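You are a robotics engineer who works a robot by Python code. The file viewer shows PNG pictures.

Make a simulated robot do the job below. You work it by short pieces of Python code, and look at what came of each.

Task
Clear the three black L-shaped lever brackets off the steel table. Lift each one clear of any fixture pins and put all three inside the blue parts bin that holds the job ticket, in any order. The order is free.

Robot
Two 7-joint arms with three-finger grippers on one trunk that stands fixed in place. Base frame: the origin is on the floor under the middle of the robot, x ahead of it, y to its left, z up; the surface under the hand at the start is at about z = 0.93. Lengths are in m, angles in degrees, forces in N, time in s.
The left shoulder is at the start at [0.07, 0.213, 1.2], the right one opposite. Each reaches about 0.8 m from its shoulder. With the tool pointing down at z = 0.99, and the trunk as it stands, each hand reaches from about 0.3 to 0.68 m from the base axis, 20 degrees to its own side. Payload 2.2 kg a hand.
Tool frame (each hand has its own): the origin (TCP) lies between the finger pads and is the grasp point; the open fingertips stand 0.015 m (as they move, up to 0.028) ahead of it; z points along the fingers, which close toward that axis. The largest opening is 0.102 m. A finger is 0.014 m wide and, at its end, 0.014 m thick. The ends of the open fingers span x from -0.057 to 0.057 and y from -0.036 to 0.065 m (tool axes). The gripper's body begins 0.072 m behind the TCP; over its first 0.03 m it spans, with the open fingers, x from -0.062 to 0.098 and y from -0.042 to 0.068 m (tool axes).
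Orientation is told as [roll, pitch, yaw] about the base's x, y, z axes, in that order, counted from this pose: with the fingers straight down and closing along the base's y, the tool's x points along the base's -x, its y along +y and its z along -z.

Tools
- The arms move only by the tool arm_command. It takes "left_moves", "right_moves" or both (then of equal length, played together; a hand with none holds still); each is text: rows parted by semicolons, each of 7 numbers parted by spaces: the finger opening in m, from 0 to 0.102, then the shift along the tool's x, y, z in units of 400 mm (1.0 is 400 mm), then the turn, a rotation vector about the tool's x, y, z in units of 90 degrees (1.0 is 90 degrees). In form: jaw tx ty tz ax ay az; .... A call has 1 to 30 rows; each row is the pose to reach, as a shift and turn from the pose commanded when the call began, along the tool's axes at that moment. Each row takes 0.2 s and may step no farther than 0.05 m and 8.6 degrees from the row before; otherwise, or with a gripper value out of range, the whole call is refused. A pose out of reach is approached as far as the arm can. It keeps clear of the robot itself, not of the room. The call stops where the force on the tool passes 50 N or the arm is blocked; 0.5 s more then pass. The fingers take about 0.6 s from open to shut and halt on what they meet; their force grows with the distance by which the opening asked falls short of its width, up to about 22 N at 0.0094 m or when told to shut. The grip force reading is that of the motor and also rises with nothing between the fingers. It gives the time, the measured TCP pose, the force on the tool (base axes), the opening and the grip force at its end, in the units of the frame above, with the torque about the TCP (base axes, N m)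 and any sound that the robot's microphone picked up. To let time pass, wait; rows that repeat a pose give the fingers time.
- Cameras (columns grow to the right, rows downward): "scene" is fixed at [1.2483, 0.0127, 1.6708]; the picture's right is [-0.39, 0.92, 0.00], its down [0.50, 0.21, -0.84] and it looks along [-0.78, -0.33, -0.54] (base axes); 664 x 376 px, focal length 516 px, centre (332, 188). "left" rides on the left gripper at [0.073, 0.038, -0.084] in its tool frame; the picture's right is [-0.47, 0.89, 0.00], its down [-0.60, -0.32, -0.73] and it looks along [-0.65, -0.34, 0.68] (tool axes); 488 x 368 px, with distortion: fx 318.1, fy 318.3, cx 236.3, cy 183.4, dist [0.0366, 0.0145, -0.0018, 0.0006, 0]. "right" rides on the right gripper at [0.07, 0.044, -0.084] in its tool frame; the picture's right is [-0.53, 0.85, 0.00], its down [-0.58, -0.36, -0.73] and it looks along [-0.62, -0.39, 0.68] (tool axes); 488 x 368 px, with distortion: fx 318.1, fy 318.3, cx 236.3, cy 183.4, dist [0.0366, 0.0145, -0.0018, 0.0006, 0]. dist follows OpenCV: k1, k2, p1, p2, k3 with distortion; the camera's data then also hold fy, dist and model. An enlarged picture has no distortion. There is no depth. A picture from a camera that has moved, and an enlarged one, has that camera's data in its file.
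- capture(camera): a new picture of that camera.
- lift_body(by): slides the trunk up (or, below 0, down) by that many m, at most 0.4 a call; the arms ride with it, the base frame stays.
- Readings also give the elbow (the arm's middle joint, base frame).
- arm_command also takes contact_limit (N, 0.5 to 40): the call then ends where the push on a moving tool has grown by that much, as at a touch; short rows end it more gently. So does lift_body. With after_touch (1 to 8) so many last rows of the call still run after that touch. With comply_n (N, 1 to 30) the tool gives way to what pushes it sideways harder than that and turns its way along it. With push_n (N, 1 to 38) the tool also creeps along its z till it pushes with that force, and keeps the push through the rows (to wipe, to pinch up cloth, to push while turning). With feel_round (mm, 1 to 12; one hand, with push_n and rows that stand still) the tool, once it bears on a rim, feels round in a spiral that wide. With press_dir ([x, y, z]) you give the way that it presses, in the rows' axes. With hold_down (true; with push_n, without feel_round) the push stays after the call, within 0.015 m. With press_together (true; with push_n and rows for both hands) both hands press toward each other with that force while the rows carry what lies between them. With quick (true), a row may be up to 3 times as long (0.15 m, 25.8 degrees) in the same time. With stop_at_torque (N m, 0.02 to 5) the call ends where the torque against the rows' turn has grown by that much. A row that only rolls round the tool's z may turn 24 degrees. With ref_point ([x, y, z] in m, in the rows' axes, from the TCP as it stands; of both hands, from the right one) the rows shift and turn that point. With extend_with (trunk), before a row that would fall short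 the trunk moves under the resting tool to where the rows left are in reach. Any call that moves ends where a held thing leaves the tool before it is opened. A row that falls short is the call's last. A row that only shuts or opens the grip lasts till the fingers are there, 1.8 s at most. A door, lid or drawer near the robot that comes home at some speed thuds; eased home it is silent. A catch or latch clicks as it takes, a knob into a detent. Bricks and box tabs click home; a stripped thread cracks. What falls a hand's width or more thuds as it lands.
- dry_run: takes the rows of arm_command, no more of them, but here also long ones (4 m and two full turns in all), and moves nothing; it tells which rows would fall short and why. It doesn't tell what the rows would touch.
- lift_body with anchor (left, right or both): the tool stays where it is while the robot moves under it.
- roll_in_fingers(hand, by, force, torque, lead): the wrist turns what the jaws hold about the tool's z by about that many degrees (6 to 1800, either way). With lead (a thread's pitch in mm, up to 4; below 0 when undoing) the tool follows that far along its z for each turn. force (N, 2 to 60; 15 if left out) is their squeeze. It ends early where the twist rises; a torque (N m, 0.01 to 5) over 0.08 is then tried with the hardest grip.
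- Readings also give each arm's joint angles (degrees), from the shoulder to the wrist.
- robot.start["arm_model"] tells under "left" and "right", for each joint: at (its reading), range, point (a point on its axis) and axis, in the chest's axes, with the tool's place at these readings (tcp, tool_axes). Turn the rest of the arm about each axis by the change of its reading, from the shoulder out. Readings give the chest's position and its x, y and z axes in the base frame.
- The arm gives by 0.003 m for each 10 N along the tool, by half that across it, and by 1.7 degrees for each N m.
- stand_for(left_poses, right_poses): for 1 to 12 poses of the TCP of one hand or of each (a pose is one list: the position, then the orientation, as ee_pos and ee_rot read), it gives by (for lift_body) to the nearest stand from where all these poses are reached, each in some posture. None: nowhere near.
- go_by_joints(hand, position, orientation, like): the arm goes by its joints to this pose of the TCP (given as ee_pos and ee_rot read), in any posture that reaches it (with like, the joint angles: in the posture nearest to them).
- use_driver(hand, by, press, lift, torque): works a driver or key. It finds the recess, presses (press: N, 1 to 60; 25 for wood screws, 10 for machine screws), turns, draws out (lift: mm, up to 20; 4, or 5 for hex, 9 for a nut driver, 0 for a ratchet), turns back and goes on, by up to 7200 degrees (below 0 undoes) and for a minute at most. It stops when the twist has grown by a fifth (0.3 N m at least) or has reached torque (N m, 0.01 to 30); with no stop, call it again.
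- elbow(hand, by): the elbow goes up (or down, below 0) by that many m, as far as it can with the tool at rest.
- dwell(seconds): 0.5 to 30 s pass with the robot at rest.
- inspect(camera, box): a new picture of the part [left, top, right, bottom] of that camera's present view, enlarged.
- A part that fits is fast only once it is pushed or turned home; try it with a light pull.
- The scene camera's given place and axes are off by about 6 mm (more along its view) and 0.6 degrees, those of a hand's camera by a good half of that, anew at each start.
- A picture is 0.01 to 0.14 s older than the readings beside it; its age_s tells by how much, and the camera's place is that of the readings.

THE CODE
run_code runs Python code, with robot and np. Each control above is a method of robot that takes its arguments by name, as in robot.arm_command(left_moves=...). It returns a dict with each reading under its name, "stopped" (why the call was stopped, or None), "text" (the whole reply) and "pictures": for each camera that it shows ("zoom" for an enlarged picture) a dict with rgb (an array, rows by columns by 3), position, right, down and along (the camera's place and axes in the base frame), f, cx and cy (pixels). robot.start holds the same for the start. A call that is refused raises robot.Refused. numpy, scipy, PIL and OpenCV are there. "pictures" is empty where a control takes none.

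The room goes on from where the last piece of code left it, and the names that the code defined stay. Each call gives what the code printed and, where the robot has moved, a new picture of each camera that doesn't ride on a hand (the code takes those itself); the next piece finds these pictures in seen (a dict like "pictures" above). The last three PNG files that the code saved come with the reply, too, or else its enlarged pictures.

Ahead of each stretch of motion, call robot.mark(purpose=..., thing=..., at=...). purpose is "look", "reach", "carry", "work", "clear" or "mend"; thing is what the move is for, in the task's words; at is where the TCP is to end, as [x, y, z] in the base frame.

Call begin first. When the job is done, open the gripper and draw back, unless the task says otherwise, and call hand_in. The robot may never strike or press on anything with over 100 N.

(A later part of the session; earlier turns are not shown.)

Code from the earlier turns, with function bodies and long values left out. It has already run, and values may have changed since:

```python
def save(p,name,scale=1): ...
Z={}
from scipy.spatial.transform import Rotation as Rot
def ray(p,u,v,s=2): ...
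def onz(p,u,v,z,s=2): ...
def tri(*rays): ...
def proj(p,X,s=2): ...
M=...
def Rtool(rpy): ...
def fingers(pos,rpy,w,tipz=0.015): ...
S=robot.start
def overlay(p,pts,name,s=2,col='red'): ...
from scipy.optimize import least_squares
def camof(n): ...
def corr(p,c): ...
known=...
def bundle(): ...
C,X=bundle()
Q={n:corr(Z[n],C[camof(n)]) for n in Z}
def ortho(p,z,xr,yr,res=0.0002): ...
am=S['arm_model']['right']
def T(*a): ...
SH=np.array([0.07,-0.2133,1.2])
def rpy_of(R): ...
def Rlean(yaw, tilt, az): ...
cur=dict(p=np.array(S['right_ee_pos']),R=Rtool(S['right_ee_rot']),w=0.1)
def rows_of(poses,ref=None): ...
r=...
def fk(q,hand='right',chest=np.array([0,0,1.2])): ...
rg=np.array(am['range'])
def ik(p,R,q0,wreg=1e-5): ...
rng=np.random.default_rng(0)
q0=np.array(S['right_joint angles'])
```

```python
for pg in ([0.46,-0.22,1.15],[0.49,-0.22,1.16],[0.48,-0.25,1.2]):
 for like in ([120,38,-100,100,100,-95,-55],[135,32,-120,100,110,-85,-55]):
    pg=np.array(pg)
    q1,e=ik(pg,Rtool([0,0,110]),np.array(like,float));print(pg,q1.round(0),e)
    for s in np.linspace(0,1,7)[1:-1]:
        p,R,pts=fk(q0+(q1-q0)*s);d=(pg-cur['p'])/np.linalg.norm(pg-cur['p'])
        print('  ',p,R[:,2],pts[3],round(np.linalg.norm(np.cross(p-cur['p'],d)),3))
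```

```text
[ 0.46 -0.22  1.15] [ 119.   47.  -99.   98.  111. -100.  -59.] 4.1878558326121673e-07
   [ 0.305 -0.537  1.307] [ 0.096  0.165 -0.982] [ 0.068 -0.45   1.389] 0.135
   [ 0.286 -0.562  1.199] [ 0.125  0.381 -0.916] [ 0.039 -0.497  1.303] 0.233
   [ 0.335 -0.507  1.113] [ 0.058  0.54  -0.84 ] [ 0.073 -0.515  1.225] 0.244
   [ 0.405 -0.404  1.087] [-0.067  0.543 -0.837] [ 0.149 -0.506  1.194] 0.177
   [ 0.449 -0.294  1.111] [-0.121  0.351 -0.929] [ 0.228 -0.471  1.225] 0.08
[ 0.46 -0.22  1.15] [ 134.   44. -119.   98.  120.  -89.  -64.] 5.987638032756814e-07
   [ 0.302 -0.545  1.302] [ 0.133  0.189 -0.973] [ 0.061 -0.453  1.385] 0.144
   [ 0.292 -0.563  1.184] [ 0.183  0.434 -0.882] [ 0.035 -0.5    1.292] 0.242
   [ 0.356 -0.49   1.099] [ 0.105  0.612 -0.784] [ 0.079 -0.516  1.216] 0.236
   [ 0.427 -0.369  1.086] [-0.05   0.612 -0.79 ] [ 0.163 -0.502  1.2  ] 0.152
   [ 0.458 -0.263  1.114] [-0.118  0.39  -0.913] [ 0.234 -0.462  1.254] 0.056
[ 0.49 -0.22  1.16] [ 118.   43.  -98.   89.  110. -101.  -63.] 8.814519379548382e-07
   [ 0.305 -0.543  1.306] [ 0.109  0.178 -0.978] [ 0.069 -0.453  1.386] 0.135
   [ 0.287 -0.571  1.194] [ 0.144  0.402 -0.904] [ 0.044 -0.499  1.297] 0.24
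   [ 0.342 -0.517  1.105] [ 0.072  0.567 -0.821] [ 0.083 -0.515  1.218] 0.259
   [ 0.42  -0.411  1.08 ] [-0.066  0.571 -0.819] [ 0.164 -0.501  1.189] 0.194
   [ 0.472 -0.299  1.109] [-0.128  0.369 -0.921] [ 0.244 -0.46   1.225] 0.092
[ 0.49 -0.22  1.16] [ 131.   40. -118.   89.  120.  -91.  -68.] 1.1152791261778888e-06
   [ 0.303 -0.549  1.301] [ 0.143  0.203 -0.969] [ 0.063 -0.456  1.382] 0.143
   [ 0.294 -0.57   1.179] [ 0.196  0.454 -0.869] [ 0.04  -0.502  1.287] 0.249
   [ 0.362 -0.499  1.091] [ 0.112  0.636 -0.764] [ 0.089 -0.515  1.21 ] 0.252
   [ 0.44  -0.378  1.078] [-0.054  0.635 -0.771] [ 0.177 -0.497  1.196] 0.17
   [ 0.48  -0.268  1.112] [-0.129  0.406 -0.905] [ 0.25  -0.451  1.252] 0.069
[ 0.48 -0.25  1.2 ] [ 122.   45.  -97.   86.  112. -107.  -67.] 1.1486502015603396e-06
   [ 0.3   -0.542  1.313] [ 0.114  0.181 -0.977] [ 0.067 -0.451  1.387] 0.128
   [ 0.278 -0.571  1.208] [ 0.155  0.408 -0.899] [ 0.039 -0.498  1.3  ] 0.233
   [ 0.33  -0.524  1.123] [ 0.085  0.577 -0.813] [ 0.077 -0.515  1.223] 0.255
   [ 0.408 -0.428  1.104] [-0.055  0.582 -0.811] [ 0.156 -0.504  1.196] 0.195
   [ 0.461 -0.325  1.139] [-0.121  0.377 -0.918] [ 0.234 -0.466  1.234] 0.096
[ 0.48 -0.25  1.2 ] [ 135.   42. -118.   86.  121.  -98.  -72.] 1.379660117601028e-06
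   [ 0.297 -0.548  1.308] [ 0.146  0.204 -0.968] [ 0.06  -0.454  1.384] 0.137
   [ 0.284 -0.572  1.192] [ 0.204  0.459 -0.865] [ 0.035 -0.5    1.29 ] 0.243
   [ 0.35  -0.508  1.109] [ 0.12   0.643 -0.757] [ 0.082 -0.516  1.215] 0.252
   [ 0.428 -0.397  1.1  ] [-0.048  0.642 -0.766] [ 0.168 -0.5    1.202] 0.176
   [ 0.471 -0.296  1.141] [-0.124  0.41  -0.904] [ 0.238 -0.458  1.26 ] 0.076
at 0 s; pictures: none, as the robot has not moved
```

```python
OUT=np.array([(0.408,-0.003),(0.413,-0.012),(0.425,-0.011),(0.442,-0.007),(0.49,-0.007),(0.532,-0.007),(0.532,0.007),(0.47,0.007),(0.452,0.0095),(0.441,0.014),(0.431,0.022),(0.425,0.032),(0.42,0.052),(0.411,0.052),(0.411,0.02)])-[0.468,-0.0045]
def bracket_tool(gyaw):
    Rg=Rtool([0,0,gyaw])
    b=np.array([[x,y,z] for x,y in OUT for z in (-0.030,-0.018)]+[[-0.02,0.013,-0.030]])
    return b@Rg
def hand_pts(w=0.045):
    P=[]
    for z in np.linspace(-0.072,-0.2,14):
        for a in np.radians(np.arange(0,360,15)): P.append([0.044*np.cos(a),0.044*np.sin(a),z])
    u=np.array([np.cos(np.radians(32)),np.sin(np.radians(32)),0]);v=np.array([-u[1],u[0],0])
    for z in np.linspace(-0.070,-0.13,6):
        for r in (0.05,0.07,0.09,0.105):
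            for s in (-0.02,0,0.02): P.append(u*r+v*s+[0,0,z])
    r=w/2+0.007
    for a in np.radians([90,-30,210]):
        d=np.array([np.cos(a),np.sin(a),0])
        for z,rr,rad in ((0.028,r,0.007),(0,r+0.002,0.009),(-0.022,r+0.007,0.011)):
            for b in np.radians(np.arange(0,360,45)): P.append(d*rr+[rad*np.cos(b),rad*np.sin(b),z])
    # connector box opposite the camera
    for z in (-0.075,-0.1,-0.125):
        for s in (-0.02,0.02): P.append(Rot.from_euler('z',120,degrees=True).apply(u*0.06+v*s)+[0,0,z])
    return np.array(P)
HP=hand_pts()
def boxd(P,lo,hi):
    q=np.maximum(np.array(lo)-P,P-np.array(hi));return np.linalg.norm(np.maximum(q,0),axis=1)+np.minimum(q.max(1),0)
def clear(P):
    d1=boxd(P,[0.41,-0.590,0.8],[0.73,-0.4,1.061]).min();d2=boxd(P,[0.41,-0.9,0.8],[0.73,-0.738,1.061]).min()
    P2=P.copy();P2[:,0]-=np.clip(0.983-P[:,2],0,1)*(0.433-0.411)/0.062
    d3=boxd(P2,[0.39,-0.9,0.8],[0.412,-0.5,0.984]).min()
    d4=((0.595+(P[:,2]-0.945)*0.9-P[:,0])*0.74).min()
    return np.array([d1,d2,d3,d4])
for gyaw in (0,120,-120):
    B=bracket_tool(gyaw);res=[]
    for yaw in range(-180,180,10):
      for az in (-60,-45,-30,-15,0):
        for t in range(6,32,2):
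            R=Rlean(yaw,t,az);Bw=B@R.T;Hw=HP@R.T;z=0.921-min(Bw[:,2].min(),Hw[:,2].min());A=np.vstack([Bw,Hw])
            for x in np.arange(0.46,0.55,0.01):
                for y in np.arange(-0.70,-0.635,0.008):
                    p=np.array([x,y,z])
                    if np.linalg.norm(p-0.2135*R[:,2]-SH)>0.561: continue
                    if clear(Bw+p).min()<0.007: continue
                    c=clear(A+p)
                    if c.min()>0.007: res.append((round(Bw[-1,2]+z-0.921,4),yaw,az,t,round(x,3),round(y,3),round(z,3),round(c.min(),4)))
    print(gyaw,len(res))
    for x in sorted(set(r[4] for r in res)):
        print('  ',[tuple(float(v) for v in r) for r in sorted([r for r in res if r[4]==x])[:2]])
```

```text
0 1376
   [(0.0097, -130.0, -30.0, 16.0, 0.48, -0.668, 0.955, 0.0095), (0.0111, -130.0, -30.0, 18.0, 0.48, -0.668, 0.956, 0.009)]
   [(0.01, -140.0, -45.0, 18.0, 0.49, -0.668, 0.955, 0.0087), (0.0111, -130.0, -30.0, 18.0, 0.49, -0.668, 0.956, 0.009)]
   [(0.0125, -130.0, -30.0, 20.0, 0.5, -0.668, 0.956, 0.0085), (0.0134, -140.0, -30.0, 18.0, 0.5, -0.66, 0.957, 0.009)]
   [(0.0151, -150.0, -45.0, 22.0, 0.51, -0.676, 0.957, 0.0092), (0.0162, -140.0, -30.0, 22.0, 0.51, -0.668, 0.958, 0.0081)]
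   [(0.0202, -160.0, -45.0, 24.0, 0.52, -0.676, 0.96, 0.0074), (0.0217, -160.0, -45.0, 26.0, 0.52, -0.684, 0.961, 0.0083)]
   [(0.026, 10.0, -15.0, 30.0, 0.53, -0.668, 0.985, 0.008), (0.0264, 10.0, -30.0, 28.0, 0.53, -0.676, 0.985, 0.0086)]
   [(0.0286, 20.0, -30.0, 30.0, 0.54, -0.676, 0.987, 0.0097), (0.0372, -170.0, -30.0, 30.0, 0.54, -0.676, 0.972, 0.0077)]
120 653
   [(0.0076, 30.0, 0.0, 16.0, 0.46, -0.66, 0.954, 0.0085), (0.0088, 30.0, 0.0, 18.0, 0.46, -0.66, 0.954, 0.0078)]
   [(0.0073, 10.0, -15.0, 14.0, 0.47, -0.66, 0.954, 0.0095), (0.0086, 10.0, -15.0, 16.0, 0.47, -0.66, 0.954, 0.0088)]
   [(0.0086, 10.0, -15.0, 16.0, 0.48, -0.66, 0.954, 0.01), (0.0094, -140.0, -15.0, 16.0, 0.48, -0.66, 0.96, 0.0081)]
   [(0.0099, 10.0, -15.0, 18.0, 0.49, -0.66, 0.955, 0.0085), (0.0105, -140.0, -15.0, 18.0, 0.49, -0.66, 0.961, 0.0083)]
   [(0.0097, -160.0, -30.0, 18.0, 0.5, -0.66, 0.961, 0.0086), (0.0107, -160.0, -30.0, 20.0, 0.5, -0.66, 0.962, 0.0079)]
   [(0.0107, -160.0, -30.0, 20.0, 0.51, -0.66, 0.962, 0.0079), (0.0117, -170.0, -45.0, 20.0, 0.51, -0.668, 0.962, 0.0074)]
   [(0.015, -140.0, -15.0, 26.0, 0.52, -0.66, 0.964, 0.0079), (0.0152, -150.0, -15.0, 26.0, 0.52, -0.66, 0.966, 0.0084)]
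   [(0.016, -140.0, -15.0, 28.0, 0.53, -0.66, 0.965, 0.0076), (0.0163, -150.0, -15.0, 28.0, 0.53, -0.66, 0.967, 0.0086)]
   [(0.0171, -140.0, -15.0, 30.0, 0.54, -0.66, 0.966, 0.0072), (0.0174, -150.0, -15.0, 30.0, 0.54, -0.66, 0.968, 0.0088)]
-120 885
   [(0.0112, -160.0, -45.0, 16.0, 0.48, -0.676, 0.967, 0.0071), (0.0113, -170.0, -45.0, 16.0, 0.48, -0.676, 0.966, 0.0073)]
   [(0.0126, -170.0, -45.0, 18.0, 0.49, -0.676, 0.968, 0.007), (0.0126, -160.0, -45.0, 18.0, 0.49, -0.676, 0.969, 0.0121)]
   [(0.0139, -160.0, -45.0, 20.0, 0.5, -0.676, 0.97, 0.0131), (0.0139, -130.0, -15.0, 20.0, 0.5, -0.66, 0.97, 0.007)]
   [(0.0152, -160.0, -45.0, 22.0, 0.51, -0.676, 0.972, 0.014), (0.0152, -130.0, -15.0, 22.0, 0.51, -0.66, 0.972, 0.0074)]
   [(0.0165, -160.0, -45.0, 24.0, 0.52, -0.676, 0.974, 0.0122), (0.0175, -150.0, -30.0, 26.0, 0.52, -0.676, 0.974, 0.0154)]
   [(0.0175, -150.0, -30.0, 26.0, 0.53, -0.668, 0.974, 0.0074), (0.0178, -160.0, -45.0, 26.0, 0.53, -0.676, 0.975, 0.0101)]
   [(0.0188, -150.0, -30.0, 28.0, 0.54, -0.668, 0.976, 0.0081), (0.0191, -160.0, -45.0, 28.0, 0.54, -0.676, 0.976, 0.008)]
   [(0.02, -150.0, -30.0, 30.0, 0.55, -0.668, 0.977, 0.0078), (0.022, -140.0, -30.0, 30.0, 0.55, -0.668, 0.98, 0.0078)]
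at 0 s; pictures: none, as the robot has not moved
```

```python
np.set_printoptions(precision=4,suppress=True,linewidth=160)
def show(r):
    print({k:v for k,v in r.items() if k.startswith('right') or k in('stopped','clock','chest position','left_ee_pos') or 'sound' in k})
def sync(r):
    cur['p']=np.array(r['right_ee_pos']);cur['R']=Rtool(r['right_ee_rot'])
robot.mark(purpose='reach',thing='first black lever bracket',at=[0.468,-0.159,0.964])
try:
    r=robot.go_by_joints(hand='right',position=[0.46,-0.22,1.15],orientation=[0,0,110],like=[119,47,-99,98,111,-100,-59])
    print(r['text']);sync(r)
    p=robot.capture(camera='right')['pictures']['right'];Z['r4']=p;Q['r4']=corr(p,C['right']);save(p,'r4.png',2)
except robot.Refused as e: print('refused',e)
```

```text
clock: 5.4
left_ee_pos: [0.4126, -0.0347, 1.3395]
left_ee_rot: [-0.1, 0.0, 0.1]
left_contact_force: [-0.1, -0.5, 0.7]
left_moment: [0.0, -0.02, 0.02]
left_grip_width: 0.0999
left_grasp_force: 0.0
left_joint angles: [136.7, -3.0, -91.7, 49.6, -49.2, 115.2, -118.5]
left_elbow: [0.2755, 0.1709, 1.418]
right_ee_pos: [0.4609, -0.22, 1.1498]
right_ee_rot: [-0.2, 0.0, 109.9]
right_contact_force: [0.6, 0.7, 0.5]
right_moment: [0.01, -0.04, 0.0]
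right_grip_width: 0.0996
right_grasp_force: 0.1
right_joint angles: [120.8, 47.3, -101.2, 98.6, 112.1, -98.4, -59.1]
right_elbow: [0.2641, -0.4144, 1.3089]
trunk travel left (down, up): [-0.737, 0.203]
chest position: [-0.0005, 0.0002, 1.2001]
chest axes: [[1.0, 0.0, 0.0], [0.0, 1.0, 0.0002], [0.0, -0.0002, 1.0]]
at 5 s; pictures: scene, r4.png
```

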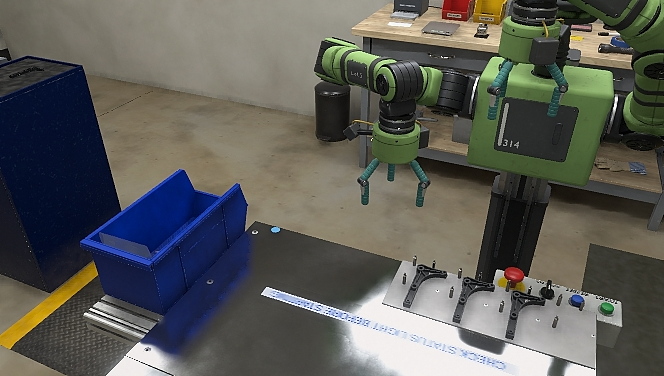

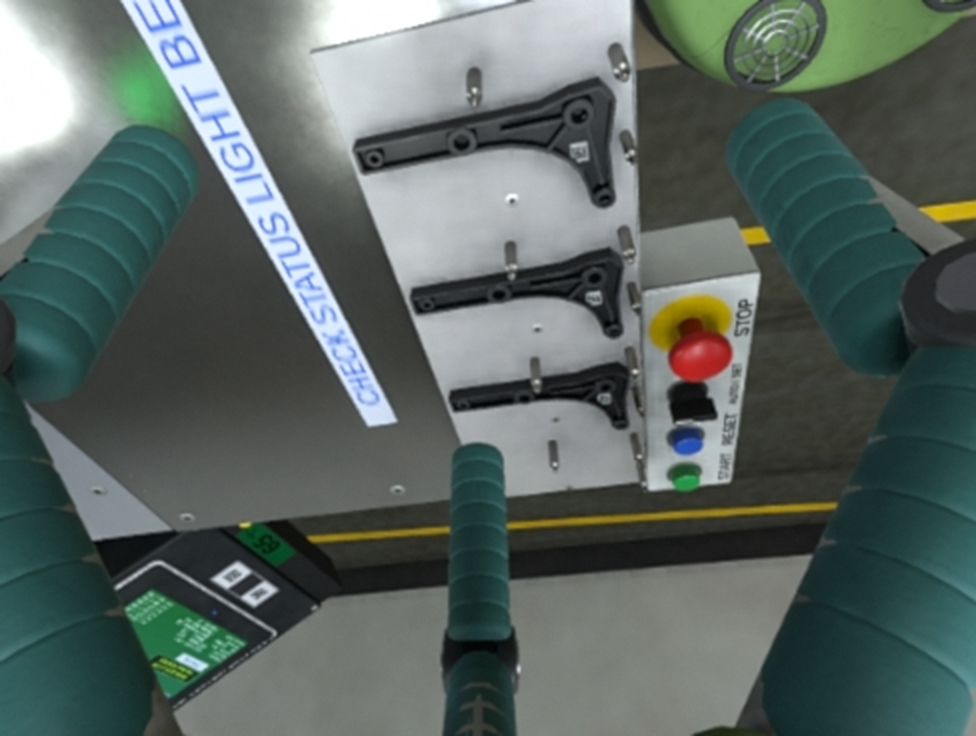

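```python
def look(name,cam,box=None,pts=None,gamma=1):
    p=robot.inspect(camera=cam,box=box)['pictures']['zoom'] if box else robot.capture(camera=cam)['pictures'][cam]
    Z[name]=p;Q[name]=corr(p,C[cam]);q=dict(Q[name]);q['rgb']=255*(p['rgb']/255.)**gamma
    if pts is None: save(q,f'z{name}.png',2)
    else: overlay(q,np.array(pts),f'z{name}.png')
keysP=['a_big','a_mid','a_small','b_mid','b_small','c_small','screw1','pin1top','pin2top','platecorner']
look('r5','right',[150,10,330,145],[X[k] for k in keysP],0.7)
look('r6','right',[195,110,335,215],[X[k] for k in keysP],0.7)
F4=fingers(r['right_ee_pos'],r['right_ee_rot'],r['right_grip_width'])
look('h4','scene',[300,105,490,212],F4)
for n in('r5','r6'): print(dict(zip(keysP,proj(Q[n],np.array([X[k] for k in keysP])).round(0).tolist())))
print(proj(Q['h4'],F4))
```

```text
{'a_big': [763.0, 237.0], 'a_mid': [442.0, 310.0], 'a_small': [205.0, 355.0], 'b_mid': [543.0, 727.0], 'b_small': [348.0, 756.0], 'c_small': [444.0, 1033.0], 'screw1': [579.0, 469.0], 'pin1top': [475.0, 203.0], 'pin2top': [579.0, 679.0], 'platecorner': [29.0, 78.0]}
{'a_big': [667.0, -386.0], 'a_mid': [255.0, -293.0], 'a_small': [-49.0, -235.0], 'b_mid': [385.0, 243.0], 'b_small': [134.0, 280.0], 'c_small': [257.0, 635.0], 'screw1': [431.0, -89.0], 'pin1top': [298.0, -430.0], 'pin2top': [431.0, 180.0], 'platecorner': [-275.0, -590.0]}
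[[635.5755 530.222 ]
 [458.1779 690.5627]
 [831.3877 703.6796]]
at 5 s; pictures: zr5.png, zr6.png, zh4.png
```

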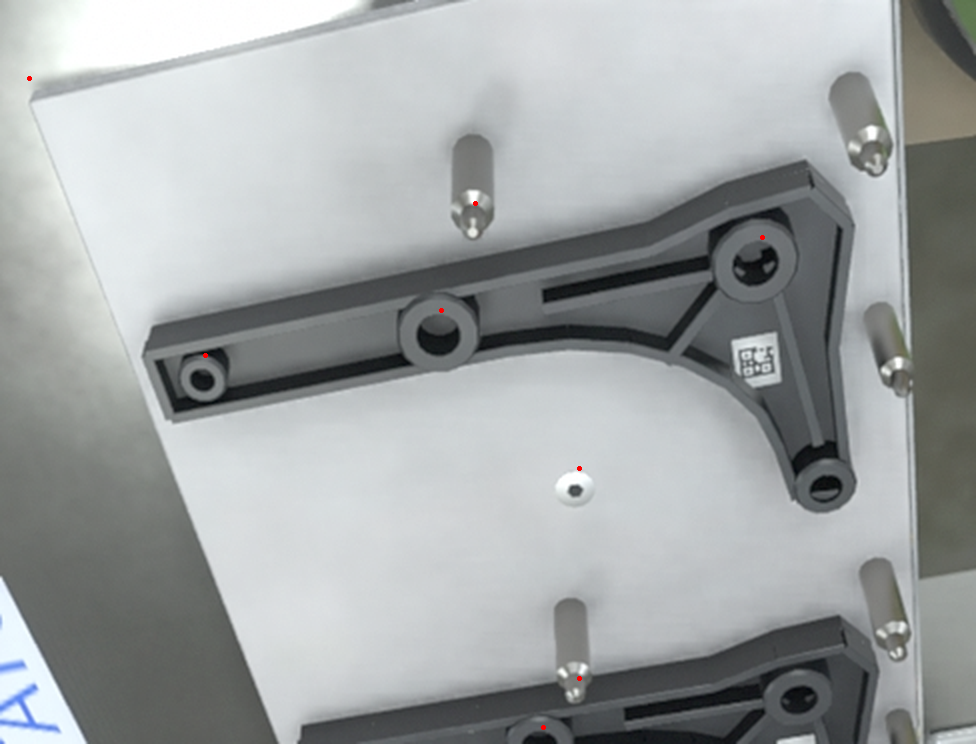

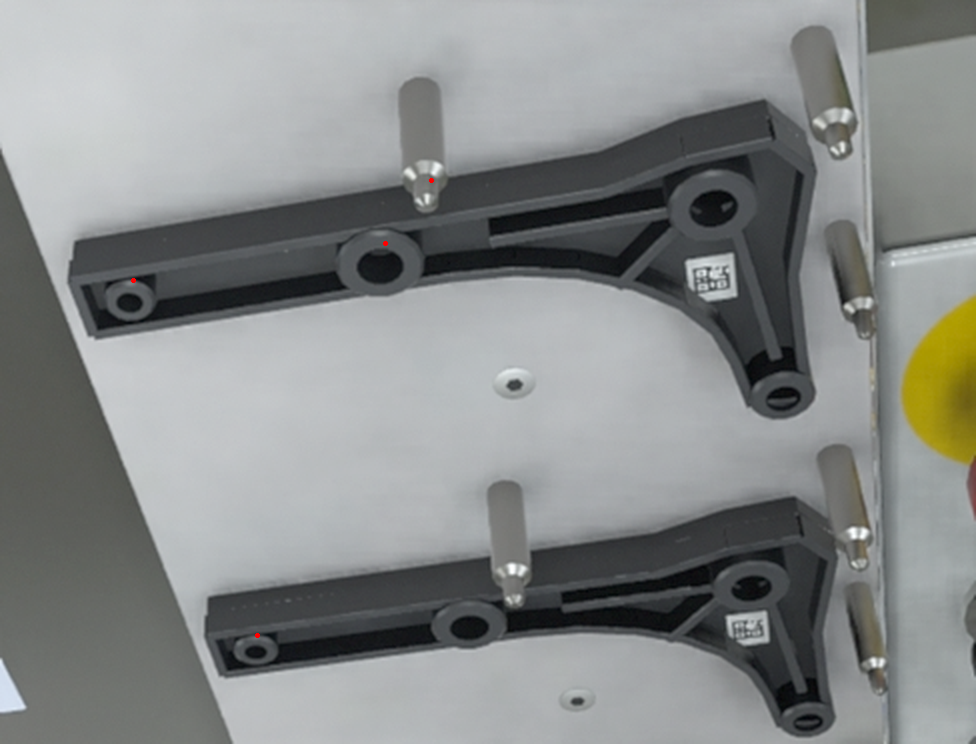

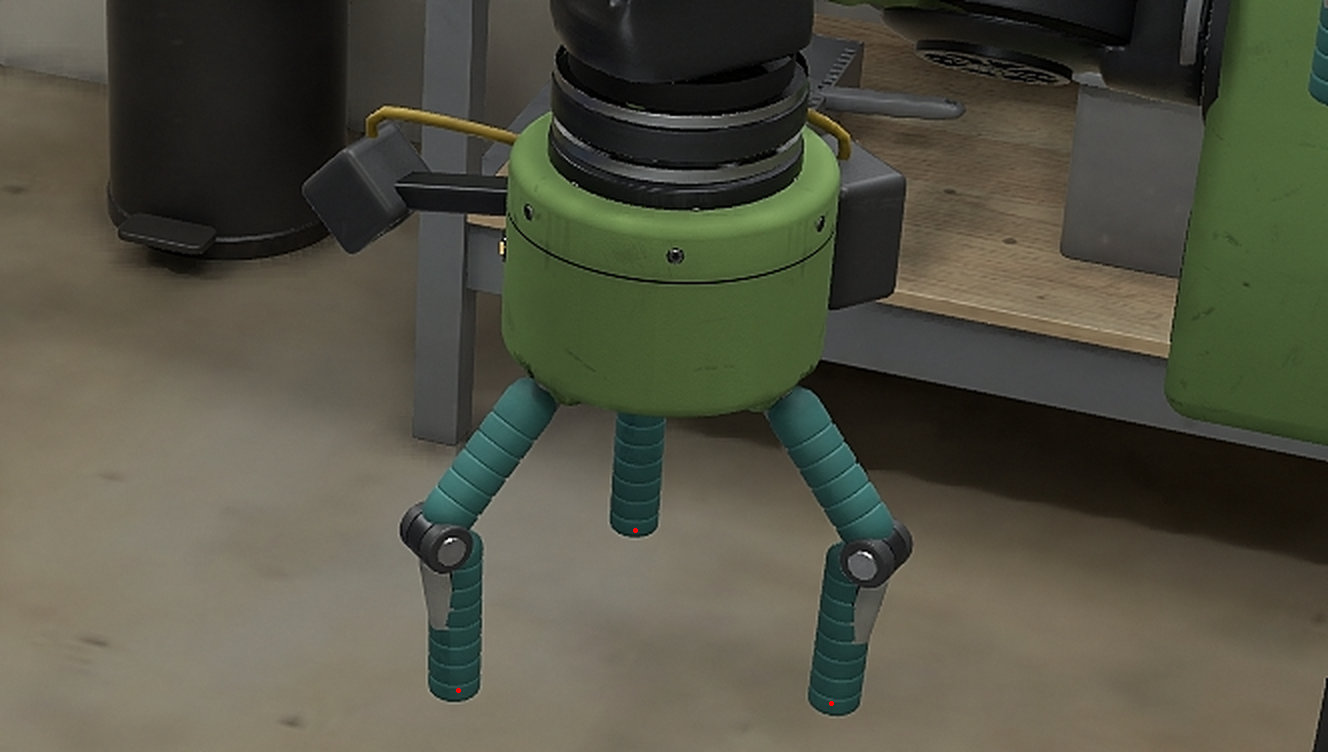

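```python
for k,o in {'a_big':('r5',754,261),'a_mid':('r5',438,334),'a_small':('r5',203,378),'screw1':('r5',575,490),'pin1top':('r5',472,233),'platecorner':('r5',31,101),
            'pin2top':('r6',427,206),'b_mid':('r6',380,264),'b_small':('r6',130,301),'c_small':('r6',255,651)}.items(): M[k].append(o)
M['a_end']=[('a',717,270),('r5',825,486)]
M['b_big']=[('b',391,229),('r6',713,205)];M['b_end']=[('b',687,281),('r6',783,395)]
M['c_big']=[('c',384,201),('r6',752,585)];M['c_mid']=[('c',350,443),('r6',470,624)];M['c_end']=[('c',695,256),('r6',808,719)]
M['screw2']=[('b',615,518),('r6',514,384)];M['screw3']=[('c',639,506),('r6',577,701)]
groups=[['tape1','tape2'],['scrA','scrB','scrC'],['a_mid','b_mid','c_mid'],['a_small','b_small','c_small'],['pin1top','pin2top'],['screw1','screw2','screw3'],['a_big','b_big','c_big']]
known+=[('h4',634,526,F4[0]),('h4',454,690,F4[1]),('h4',833,704,F4[2])]
C,X=bundle();Q={n:corr(Z[n],C[camof(n)]) for n in Z}
ring=np.concatenate([f+0.007*np.array([[np.cos(a),np.sin(a),0] for a in np.linspace(0,2*np.pi,12,endpoint=False)]) for f in F4]+[F4])
overlay(Q['r4'],ring,'or4.png')
```

```text
cost 10.33450969327553 188
scene [-6.9899  3.019  -5.0588] [ 0.3561 -0.6904 -0.3665]
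left [ 1.9329 -1.3947 -0.4687] [0.1657 0.0676 0.012 ]
right [ 1.043  -0.888  -0.1044] [-0.1175 -0.0751  0.1564]
a_big [ 0.4236 -0.1553  0.9487]
a_mid [ 0.4794 -0.1532  0.9472]
a_small [ 0.523  -0.1534  0.946 ]
b_mid [ 0.4796 -0.0561  0.9472]
b_small [ 0.5234 -0.056   0.946 ]
c_small [0.5241 0.0408 0.9461]
screw1 [ 0.462  -0.1093  0.9356]
pin1top [ 0.4679 -0.1773  0.9637]
pin2top [ 0.4681 -0.0804  0.9638]
platecorner [ 0.5382 -0.2015  0.9341]
tape1 [ 0.5867 -0.435   0.9298]
tape2 [ 0.6105 -0.4352  0.9298]
scrA [ 0.4352 -0.554   0.9299]
scrB [ 0.6201 -0.5515  0.9298]
scrC [ 0.815  -0.5499  0.9299]
bin_far_near [ 0.7308 -0.5772  1.0629]
bin_far_out [ 0.7329 -0.7415  1.0628]
bin_front_top_near [ 0.4375 -0.5825  1.0582]
bin_lip_near [ 0.4046 -0.5864  0.9804]
ticket_top_out [ 0.6988 -0.7374  1.0566]
a_end [ 0.4148 -0.1074  0.9472]
b_big [ 0.4238 -0.0581  0.9488]
b_end [ 0.4149 -0.0105  0.9473]
c_big [0.4239 0.0389 0.9487]
c_mid [0.4797 0.0409 0.9472]
c_end [0.4151 0.0867 0.9472]
screw2 [ 0.4624 -0.0122  0.9356]
screw3 [0.4627 0.0849 0.9356]
at 5 s; pictures: or4.png
```

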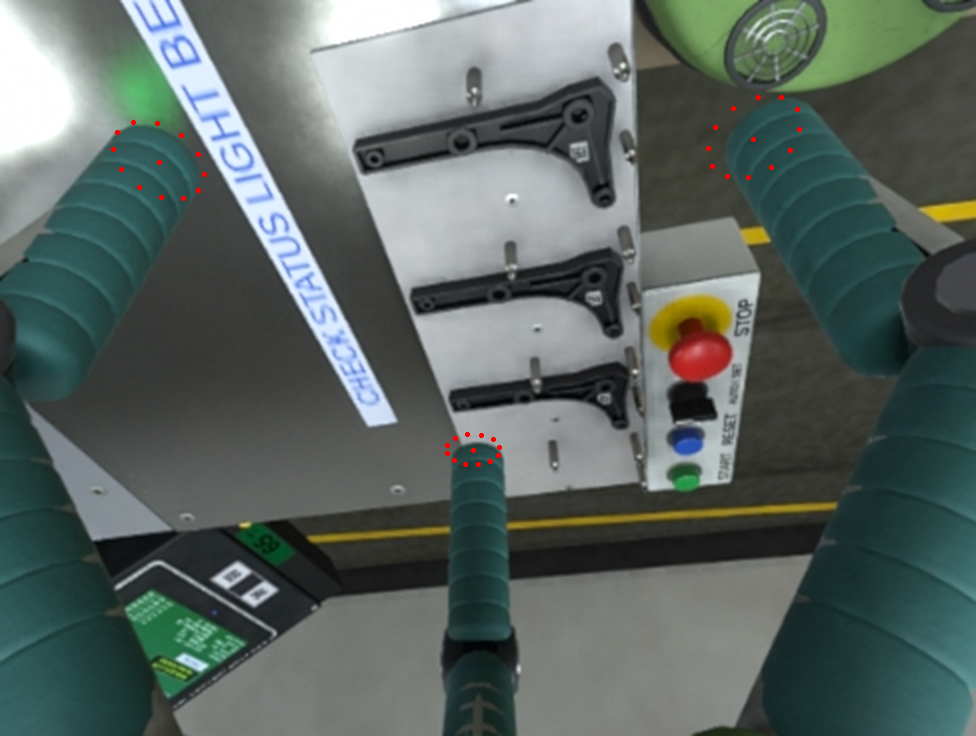

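```python
from scipy.interpolate import BSpline
def path(wps,vmax=0.045,amax=8.0,ramp_in=3,ramp_out=4,ref=None):
    """wps: control points (p,R,w) of a clamped quadratic B-spline, from the present pose"""
    ref=ref or cur
    W=[(ref['p'],ref['R'],ref['w'])]+list(wps);n=len(W);k=min(2,n-1)
    Rm=W[n//2][1]
    ctrl=np.array([[*p,*Rot.from_matrix(R@Rm.T).as_rotvec(),w] for p,R,w in W])
    t=np.concatenate([np.zeros(k),np.linspace(0,1,n-k+1),np.ones(k)])
    sp=BSpline(t,ctrl,k);u=np.linspace(0,1,1500);D=sp(u)
    Rs=Rot.from_rotvec(D[:,3:6])
    ds=np.maximum(np.linalg.norm(np.diff(D[:,:3],axis=0),axis=1)/vmax,np.degrees((Rs[1:]*Rs[:-1].inv()).magnitude())/amax)+1e-9
    s=np.concatenate([[0],np.cumsum(ds)])
    for N in range(1,80):
        i=np.arange(N);st=np.minimum(1,np.minimum((i+1)/(ramp_in+1),(N-i-0.4)/(ramp_out+0.6)))
        if st.sum()>=s[-1]: break
    ss=np.cumsum(st)*s[-1]/st.sum()
    E=sp(np.interp(ss,s,u))
    return [(e[:3],Rot.from_rotvec(e[3:6]).as_matrix()@Rm,float(e[6])) for e in E]
def go(poses,**kw):
    rows=rows_of(poses)
    d=robot.dry_run(right_moves=rows)
    if not d['every row is in reach']:
        raise RuntimeError(d['text'])
    r=robot.arm_command(right_moves=rows,**kw)
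    cur['w']=poses[-1][2]
    if r['stopped']: sync(r)
    else: cur['p']=np.array(poses[-1][0]);cur['R']=poses[-1][1]
    show(r)
    extra=[l for l in r['text'].split('\n') if not l.startswith(('left_','right_','clock','trunk','chest'))]
    if extra: print(extra)
    return r
RG=Rtool([0,0,120]);Y0=dict(a=-0.1533,b=-0.0561,c=0.0409)
def G(k,z): return np.array([0.468,Y0[k]-0.0047,z])
cur['p']=np.array([0.46,-0.22,1.15]);cur['R']=Rtool([0,0,110]);cur['w']=0.1
ps=path([(G('a',1.05),RG,0.056),(G('a',1.0),RG,0.056),(G('a',0.9655),RG,0.056)],vmax=0.04)
for p_,R_,w_ in ps: print(p_,rpy_of(R_),round(w_,3))
r=go(ps)
F5=fingers(r['right_ee_pos'],r['right_ee_rot'],r['right_grip_width'],0.026)
look('r7','right',None,[X[k] for k in keysP[:3]]+[X['pin1top'],X['screw1']]+list(F5),0.7)
look('h5','scene',[365,240,475,312],F5)
```

```text
[ 0.4606 -0.2151  1.142 ] [  0.       0.     110.7935] 0.097
[ 0.4619 -0.2054  1.126 ] [  0.       0.     112.3606] 0.09
[ 0.4637 -0.1912  1.1017] [  0.       0.     114.6479] 0.08
[ 0.466  -0.1735  1.0687] [  0.       0.     117.5058] 0.067
[ 0.4678 -0.1593  1.034 ] [  0.       0.     119.7836] 0.057
[ 0.468  -0.158   1.0047] [  0.   0. 120.] 0.056
[ 0.468  -0.158   0.9835] [  0.   0. 120.] 0.056
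[ 0.468  -0.158   0.9704] [  0.   0. 120.] 0.056
[ 0.468  -0.158   0.9655] [  0.   0. 120.] 0.056
Traceback (most recent call last):
  File "code19", line 38, in <module>
    r=go(ps)
  File "code19", line 24, in go
    raise RuntimeError(d['text'])
RuntimeError: every row is in reach
at 5 s; pictures: scene
```

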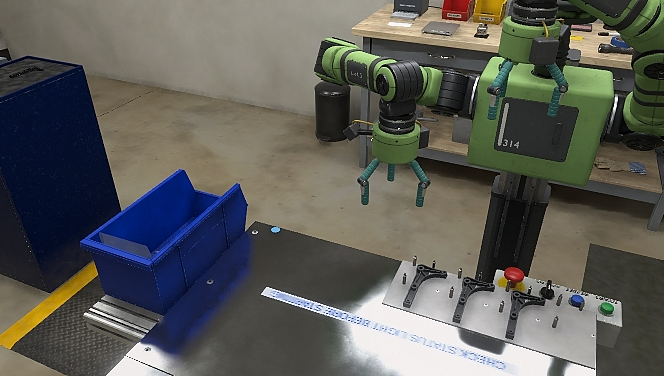

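```python
def go(poses,**kw):
    rows=rows_of(poses)
    d=robot.dry_run(right_moves=rows)
    if not d['text'].startswith('every row is in reach'):
        raise RuntimeError(d['text'])
    r=robot.arm_command(right_moves=rows,**kw)
    cur['w']=poses[-1][2]
    if r['stopped']: sync(r)
    else: cur['p']=np.array(poses[-1][0]);cur['R']=poses[-1][1]
    show(r)
    extra=[l for l in r['text'].split('\n') if not l.startswith(('left_','right_','clock','trunk','chest'))]
    if extra: print(extra)
    return r
r=go(ps)
F5=fingers(r['right_ee_pos'],r['right_ee_rot'],r['right_grip_width'],0.026)
look('r7','right',None,[X[k] for k in keysP[:3]]+[X['pin1top'],X['screw1']]+list(F5),0.7)
look('h5','scene',[365,240,475,312],F5)
```

```text
{'stopped': None, 'clock': 7.8, 'left_ee_pos': [0.4126, -0.0344, 1.3396], 'right_ee_pos': [0.467, -0.1579, 0.9654], 'right_ee_rot': [-0.2, 0.0, 120.1], 'right_contact_force': [0.0, 0.3, 0.2], 'right_moment': [0.02, 0.0, 0.01], 'right_grip_width': 0.0545, 'right_grasp_force': 0.1, 'right_joint angles': [102.0, 39.8, -109.5, 104.4, 96.1, -76.3, -57.8], 'right_elbow': [0.3161, -0.3857, 1.2426], "right joints allow a turn about the tool's z of": [230.0, -110.0], 'chest position': [0.0, 0.0005, 1.2003]}
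["right joints allow a turn about the tool's z of: [230.0, -110.0]"]
at 8 s; pictures: scene, zr7.png, zh5.png
```

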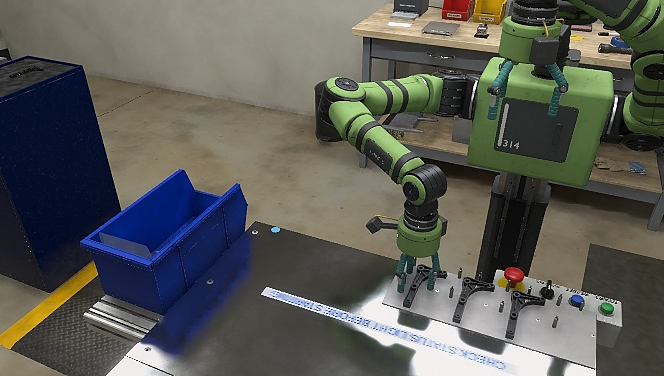

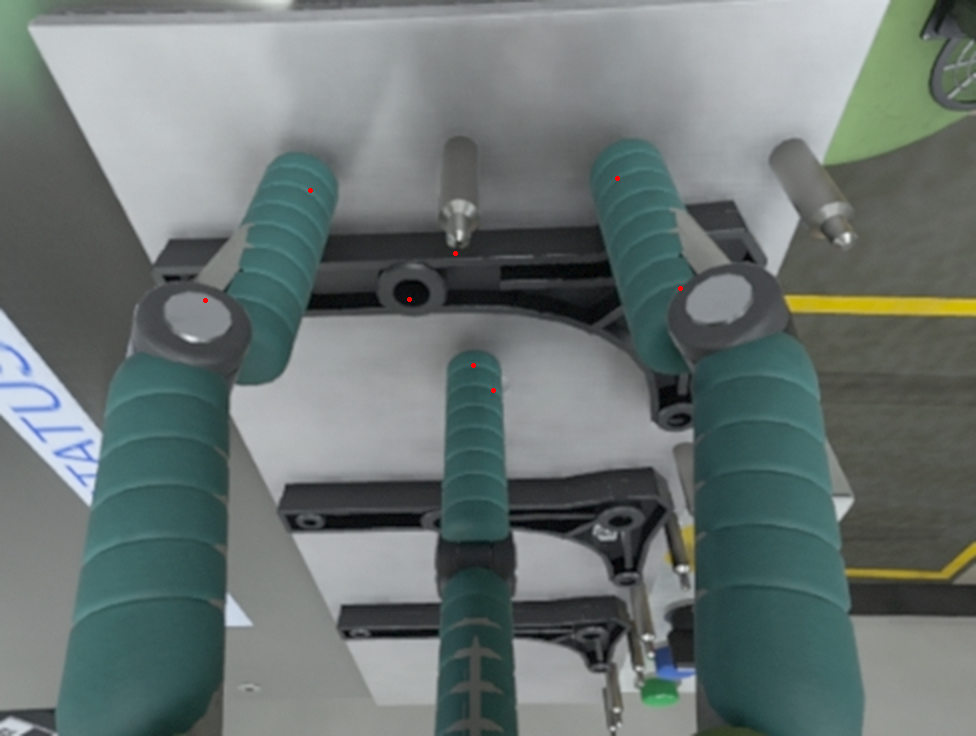

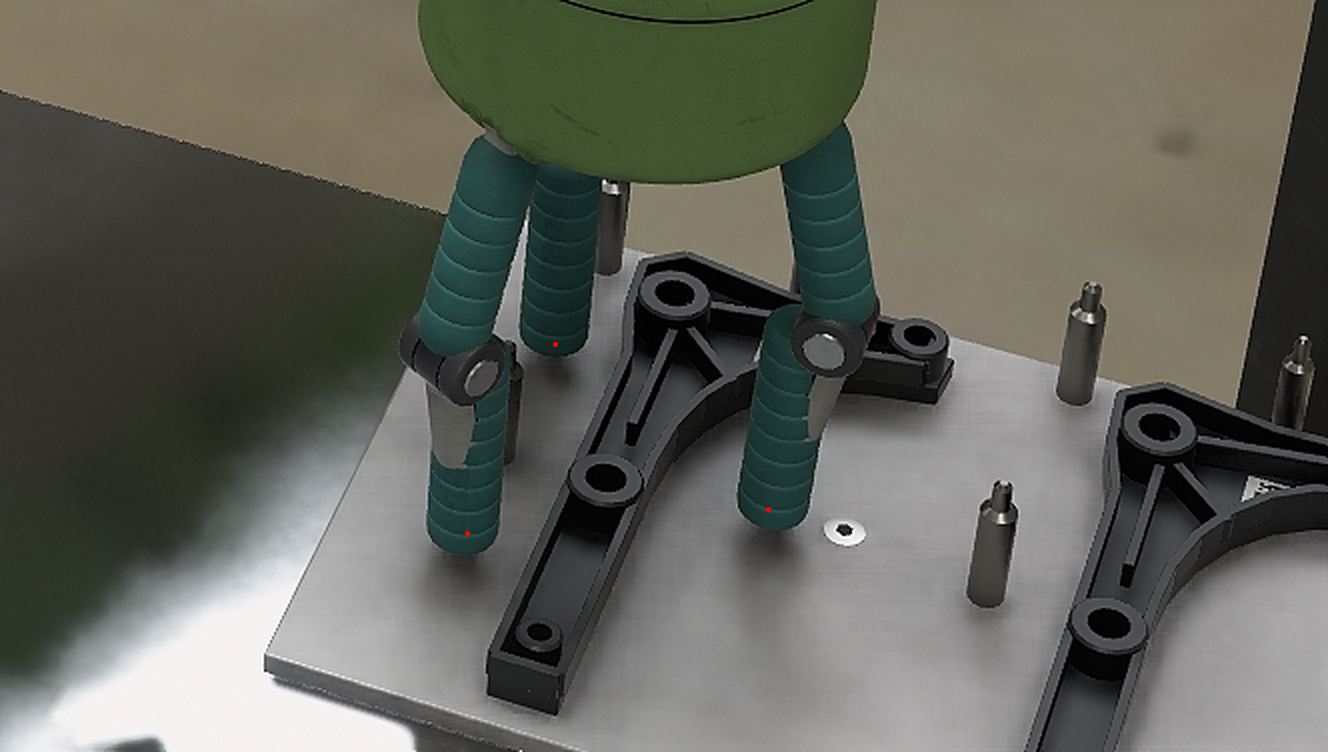

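```python
r=go([(G('a',0.964),RG,0.04),(G('a',0.964),RG,0.026),(G('a',0.964),RG,0.0)])
look('r8','right',None,None,0.7)
look('h6','scene',[365,240,475,312])
```

```text
{'stopped': None, 'clock': 8.9, 'left_ee_pos': [0.4127, -0.0343, 1.3395], 'right_ee_pos': [0.4676, -0.1586, 0.9657], 'right_ee_rot': [-0.3, 0.0, 120.1], 'right_contact_force': [-0.4, -0.6, -0.3], 'right_mean force': [0.03, -0.05, 0.37], 'right_moment': [0.03, -0.03, -0.04], 'right_grip_width': 0.0196, 'right_grasp_force': 21.6, 'right_joint angles': [101.8, 39.8, -109.5, 104.4, 95.9, -76.2, -57.7], 'right_elbow': [0.3178, -0.3873, 1.2427], "right joints allow a turn about the tool's z of": [230.0, -110.0], 'chest position': [0.0, 0.0005, 1.2003]}
["right joints allow a turn about the tool's z of: [230.0, -110.0]"]
at 9 s; pictures: scene, zr8.png, zh6.png
```

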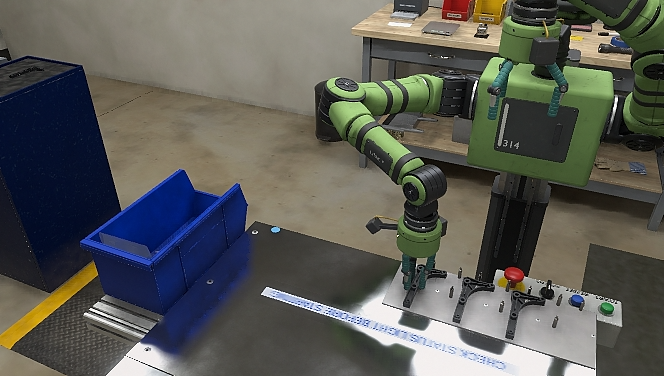

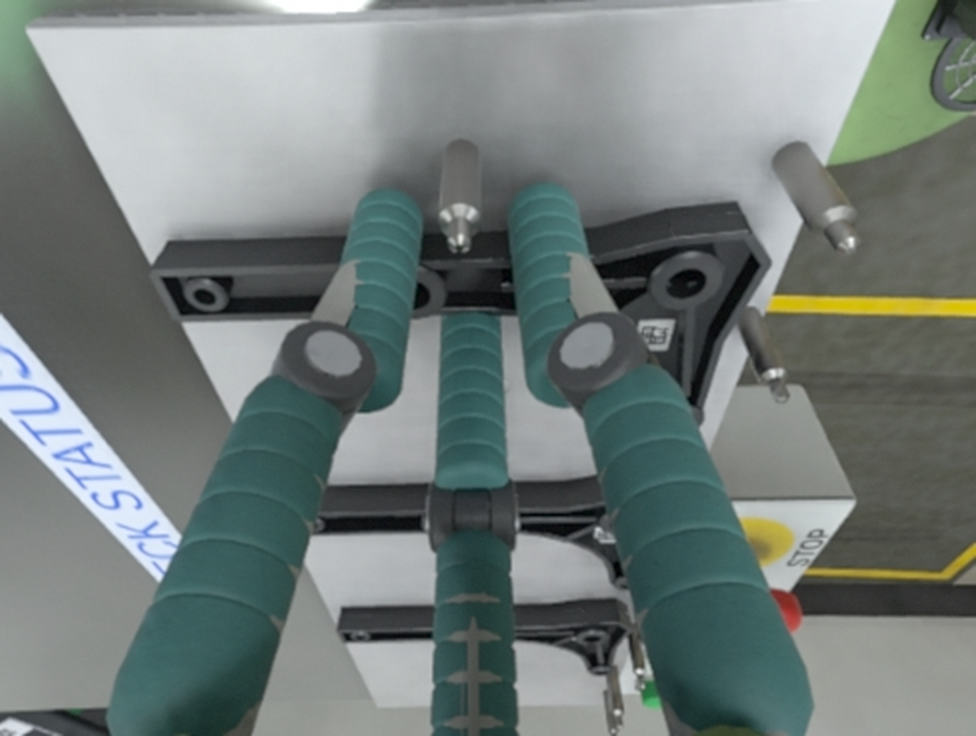

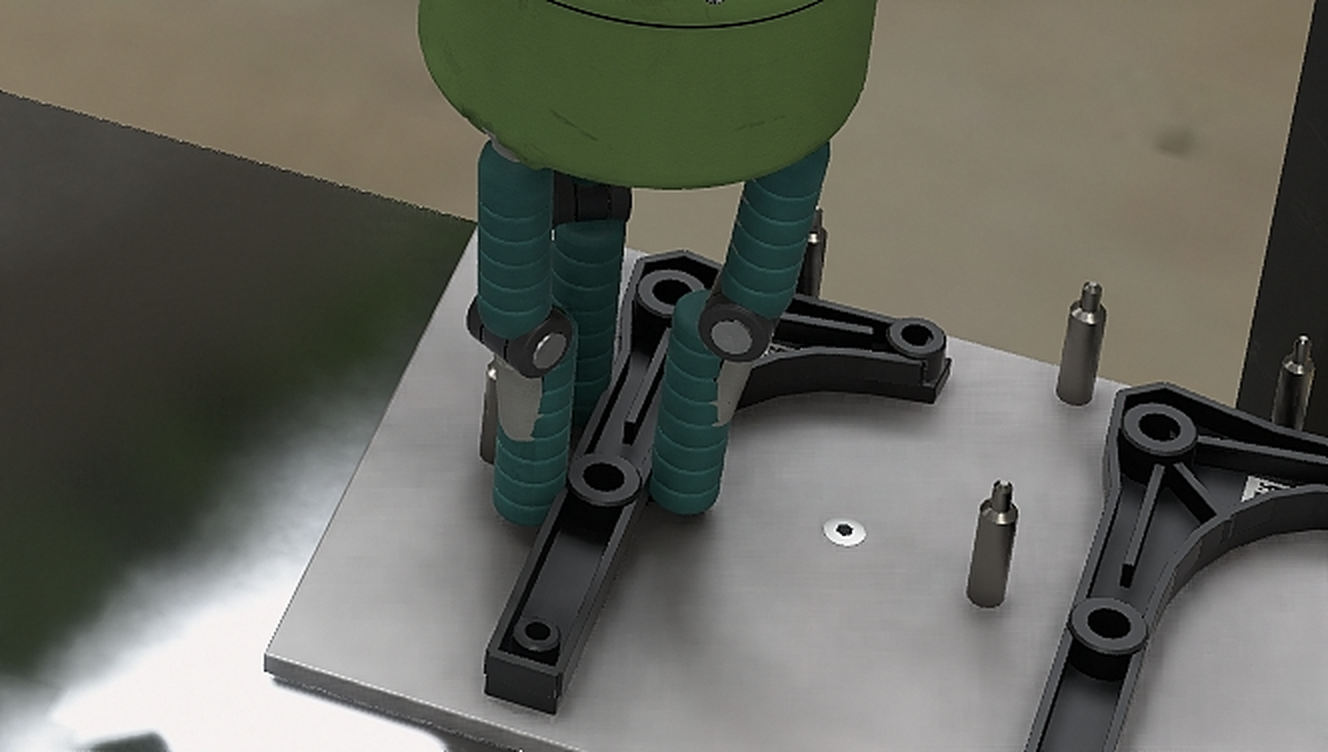

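```python
def hand_pts(w=0.04):
    P=[]
    for z in np.linspace(-0.072,-0.2,14):
        for a in np.radians(np.arange(0,360,15)): P.append([0.044*np.cos(a),0.044*np.sin(a),z])
    u=np.array([np.cos(np.radians(32)),np.sin(np.radians(32)),0]);v=np.array([-u[1],u[0],0])
    for r_,z in ((0.09,-0.078),(0.097,-0.087),(0.104,-0.097),(0.085,-0.118),(0.072,-0.097),(0.08,-0.087),(0.055,-0.1)):
        for s in (-0.018,0,0.018): P.append(u*r_+v*s+[0,0,z])
    r_=w/2+0.007
    for a in np.radians([90,-30,210]):
        d=np.array([np.cos(a),np.sin(a),0])
        for z,rr,rad in ((0.028,r_,0.006),(0,r_+0.002,0.009),(-0.022,r_+0.007,0.011)):
            for b in np.radians(np.arange(0,360,45)): P.append(d*rr+[rad*np.cos(b),rad*np.sin(b),z])
    for z in (-0.085,-0.095,-0.105,-0.115,-0.128):
        for s in (-0.02,0,0.02): P.append([-0.062,s,z])
    return np.array(P)
HP=hand_pts();BT=bracket_tool(120)+[0,0,0.001]
def report(poses):
    for p_,R_,w_ in poses:
        b=BT@R_.T+p_;h=HP@R_.T+p_
        print(p_,rpy_of(R_).round(0),'brk',(clear(b-[0,0.001,0])*1000).round(0),round(b[:,2].min(),4),'hand',(clear(h-[0,0.001,0])*1000).round(0),round(h[:,2].min(),4),'reach',round(np.linalg.norm(p_-0.2135*R_[:,2]-SH),3))
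for yaw,t,az,x,y in [(15,24,-15,0.515,-0.661),(10,23,-20,0.515,-0.661),(15,22,-15,0.515,-0.661),(12,22,-18,0.515,-0.662),(12,20,-18,0.515,-0.662)]:
    RP=Rlean(yaw,t,az);pp=np.array([x,y,0.958]);report([(pp,RP,0)])
    ps=path([(G('a',1.03),RG,0),(np.array([0.468,-0.18,1.10]),RG,0),(np.array([0.47,-0.45,1.135]),Rlean(55,t*0.5,az),0),(np.array([0.47,y,1.125]),RP,0)])
    print(len(ps),robot.dry_run(right_moves=rows_of(ps+[(pp,RP,0)]))['text'])
```

```text
[ 0.515 -0.661  0.958] [-13. -21.  17.] brk [16.  8. 76.  7.] 0.9266 hand [16. 40.  8. 30.] 0.9246 reach 0.56
20 every row is in reach
[ 0.515 -0.661  0.958] [-12. -20.  12.] brk [19.  8. 71.  5.] 0.9265 hand [10. 42. 10. 30.] 0.9247 reach 0.559
21 every row is in reach
[ 0.515 -0.661  0.958] [-11. -19.  17.] brk [16.  8. 76.  6.] 0.9264 hand [17. 39. 12. 29.] 0.9248 reach 0.565
20 every row is in reach
[ 0.515 -0.662  0.958] [-11. -19.  14.] brk [19.  7. 72.  5.] 0.9264 hand [16. 40. 12. 30.] 0.9248 reach 0.564
20 every row is in reach
[ 0.515 -0.662  0.958] [-10. -17.  14.] brk [18.  8. 72.  3.] 0.9263 hand [16. 39. 16. 29.] 0.9251 reach 0.57
20 every row is in reach
at 9 s; pictures: scene
```

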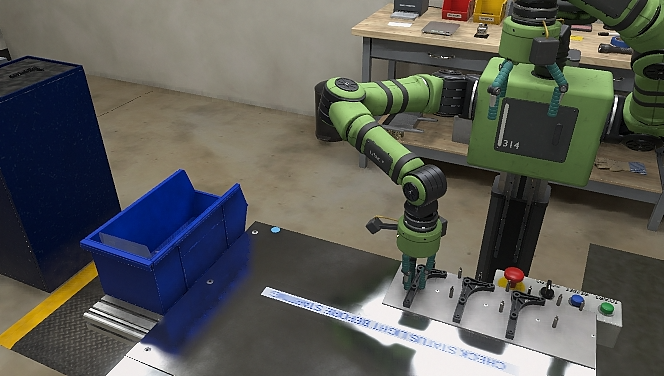

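```python
RP=Rlean(14,21,-16)
ps=path([(G('a',1.01),RG,0),(G('a',1.07),RG,0),(np.array([0.47,-0.36,1.15]),Rlean(62,8,-16),0),(np.array([0.465,-0.657,1.15]),RP,0),(np.array([0.475,-0.657,1.105]),RP,0)],amax=8.4,ramp_in=3,ramp_out=2)
report(ps)
assert min(clear(BT@R_.T+p_)[0] for p_,R_,_ in ps)>0.015
robot.mark(purpose='carry',thing='first black lever bracket',at=[0.515,-0.657,0.957])
r=go(ps)
Rm=Rtool(r['right_ee_rot']);pm=np.array(r['right_ee_pos'])
look('r9','right',None,BT@Rm.T+pm,0.7)
look('h7','scene',[70,110,330,300],BT@Rm.T+pm,0.8)
```

```text
[ 0.468  -0.158   0.9747] [  0.   0. 120.] brk [234. 572. 334.  46.] 0.9437 hand [137. 475. 256.  74.] 0.9467 reach 0.402
[ 0.468  -0.158   0.9961] [  0.   0. 120.] brk [234. 572. 334.  60.] 0.9651 hand [140. 476. 264.  88.] 0.9681 reach 0.402
[ 0.468  -0.158   1.0281] [  0.   0. 120.] brk [234. 572. 334.  81.] 0.9971 hand [151. 479. 279. 109.] 1.0001 reach 0.404
[ 0.4681 -0.1731  1.0647] [ -1.   0. 116.] brk [219. 557. 326. 105.] 1.0331 hand [156. 469. 287. 134.] 1.0364 reach 0.405
[ 0.4684 -0.2007  1.0832] [ -2.   0. 108.] brk [182. 520. 309. 118.] 1.0505 hand [146. 447. 276. 148.] 1.0543 reach 0.404
[ 0.4687 -0.2283  1.097 ] [ -3.   0. 100.] brk [147. 485. 285. 128.] 1.0633 hand [139. 426. 264. 159.] 1.0674 reach 0.404
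[ 0.469  -0.2558  1.1087] [-4.  0. 92.] brk [113. 449. 259. 137.] 1.0741 hand [116. 408. 247. 168.] 1.0785 reach 0.405
[ 0.4692 -0.2843  1.1192] [-5. -0. 84.] brk [ 81. 414. 234. 147.] 1.0837 hand [ 90. 391. 225. 174.] 1.0883 reach 0.408
[ 0.4693 -0.3154  1.1283] [-6. -1. 76.] brk [ 56. 377. 210. 157.] 1.0921 hand [ 66. 373. 203. 178.] 1.0968 reach 0.413
[ 0.4692 -0.3492  1.136 ] [-8. -2. 68.] brk [ 50. 339. 188. 166.] 1.0992 hand [ 51. 353. 182. 182.] 1.1039 reach 0.42
[ 0.469  -0.3859  1.1421] [-9. -3. 61.] brk [ 52. 299. 172. 175.] 1.105 hand [ 53. 322. 164. 184.] 1.1095 reach 0.43
[ 0.4687 -0.4256  1.1466] [-10.  -5.  53.] brk [ 51. 258. 159. 181.] 1.1094 hand [ 52. 284. 151. 187.] 1.1135 reach 0.442
[ 0.4681 -0.468   1.1492] [-10.  -7.  46.] brk [ 51. 215. 152. 179.] 1.1124 hand [ 55. 243. 145. 188.] 1.1157 reach 0.457
[ 0.4675 -0.5108  1.15  ] [-11. -10.  39.] brk [ 53. 173. 144. 176.] 1.1138 hand [ 55. 203. 139. 190.] 1.1163 reach 0.475
[ 0.467  -0.5535  1.1488] [-11. -12.  32.] brk [ 53. 133. 141. 173.] 1.1136 hand [ 54. 163. 138. 190.] 1.115 reach 0.495
[ 0.4673 -0.596   1.1442] [-11. -15.  25.] brk [ 49.  94. 142. 167.] 1.1103 hand [ 50. 123. 136. 187.] 1.1106 reach 0.516
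[ 0.4693 -0.6368  1.1321] [-11. -17.  19.] brk [ 39.  55. 130. 155.] 1.0996 hand [ 43.  83. 124. 178.] 1.0988 reach 0.537
[ 0.4729 -0.6552  1.1144] [-11. -18.  16.] brk [ 26.  30. 113. 140.] 1.0827 hand [ 43.  59. 108. 164.] 1.0813 reach 0.547
[ 0.475 -0.657  1.105] [-11. -18.  16.] brk [ 20.  21. 106. 133.] 1.0734 hand [ 41.  54. 101. 157.] 1.0719 reach 0.547
{'stopped': None, 'clock': 13.3, 'left_ee_pos': [0.4126, -0.0342, 1.3397], 'right_ee_pos': [0.4745, -0.6574, 1.1063], 'right_ee_rot': [-11.1, -17.9, 15.9], 'right_contact_force': [-0.3, 0.0, 0.2], 'right_moment': [-0.06, 0.02, 0.01], 'right_grip_width': 0.0196, 'right_grasp_force': 21.7, 'right_joint angles': [120.5, 74.9, -109.5, 51.8, 92.5, -81.8, -38.4], 'right_elbow': [0.1635, -0.495, 1.2432], "right joints allow a turn about the tool's z of": [210.0, -130.0], 'chest position': [-0.0001, 0.0006, 1.2001]}
["right joints allow a turn about the tool's z of: [210.0, -130.0]"]
at 13 s; pictures: scene, zr9.png, zh7.png
```

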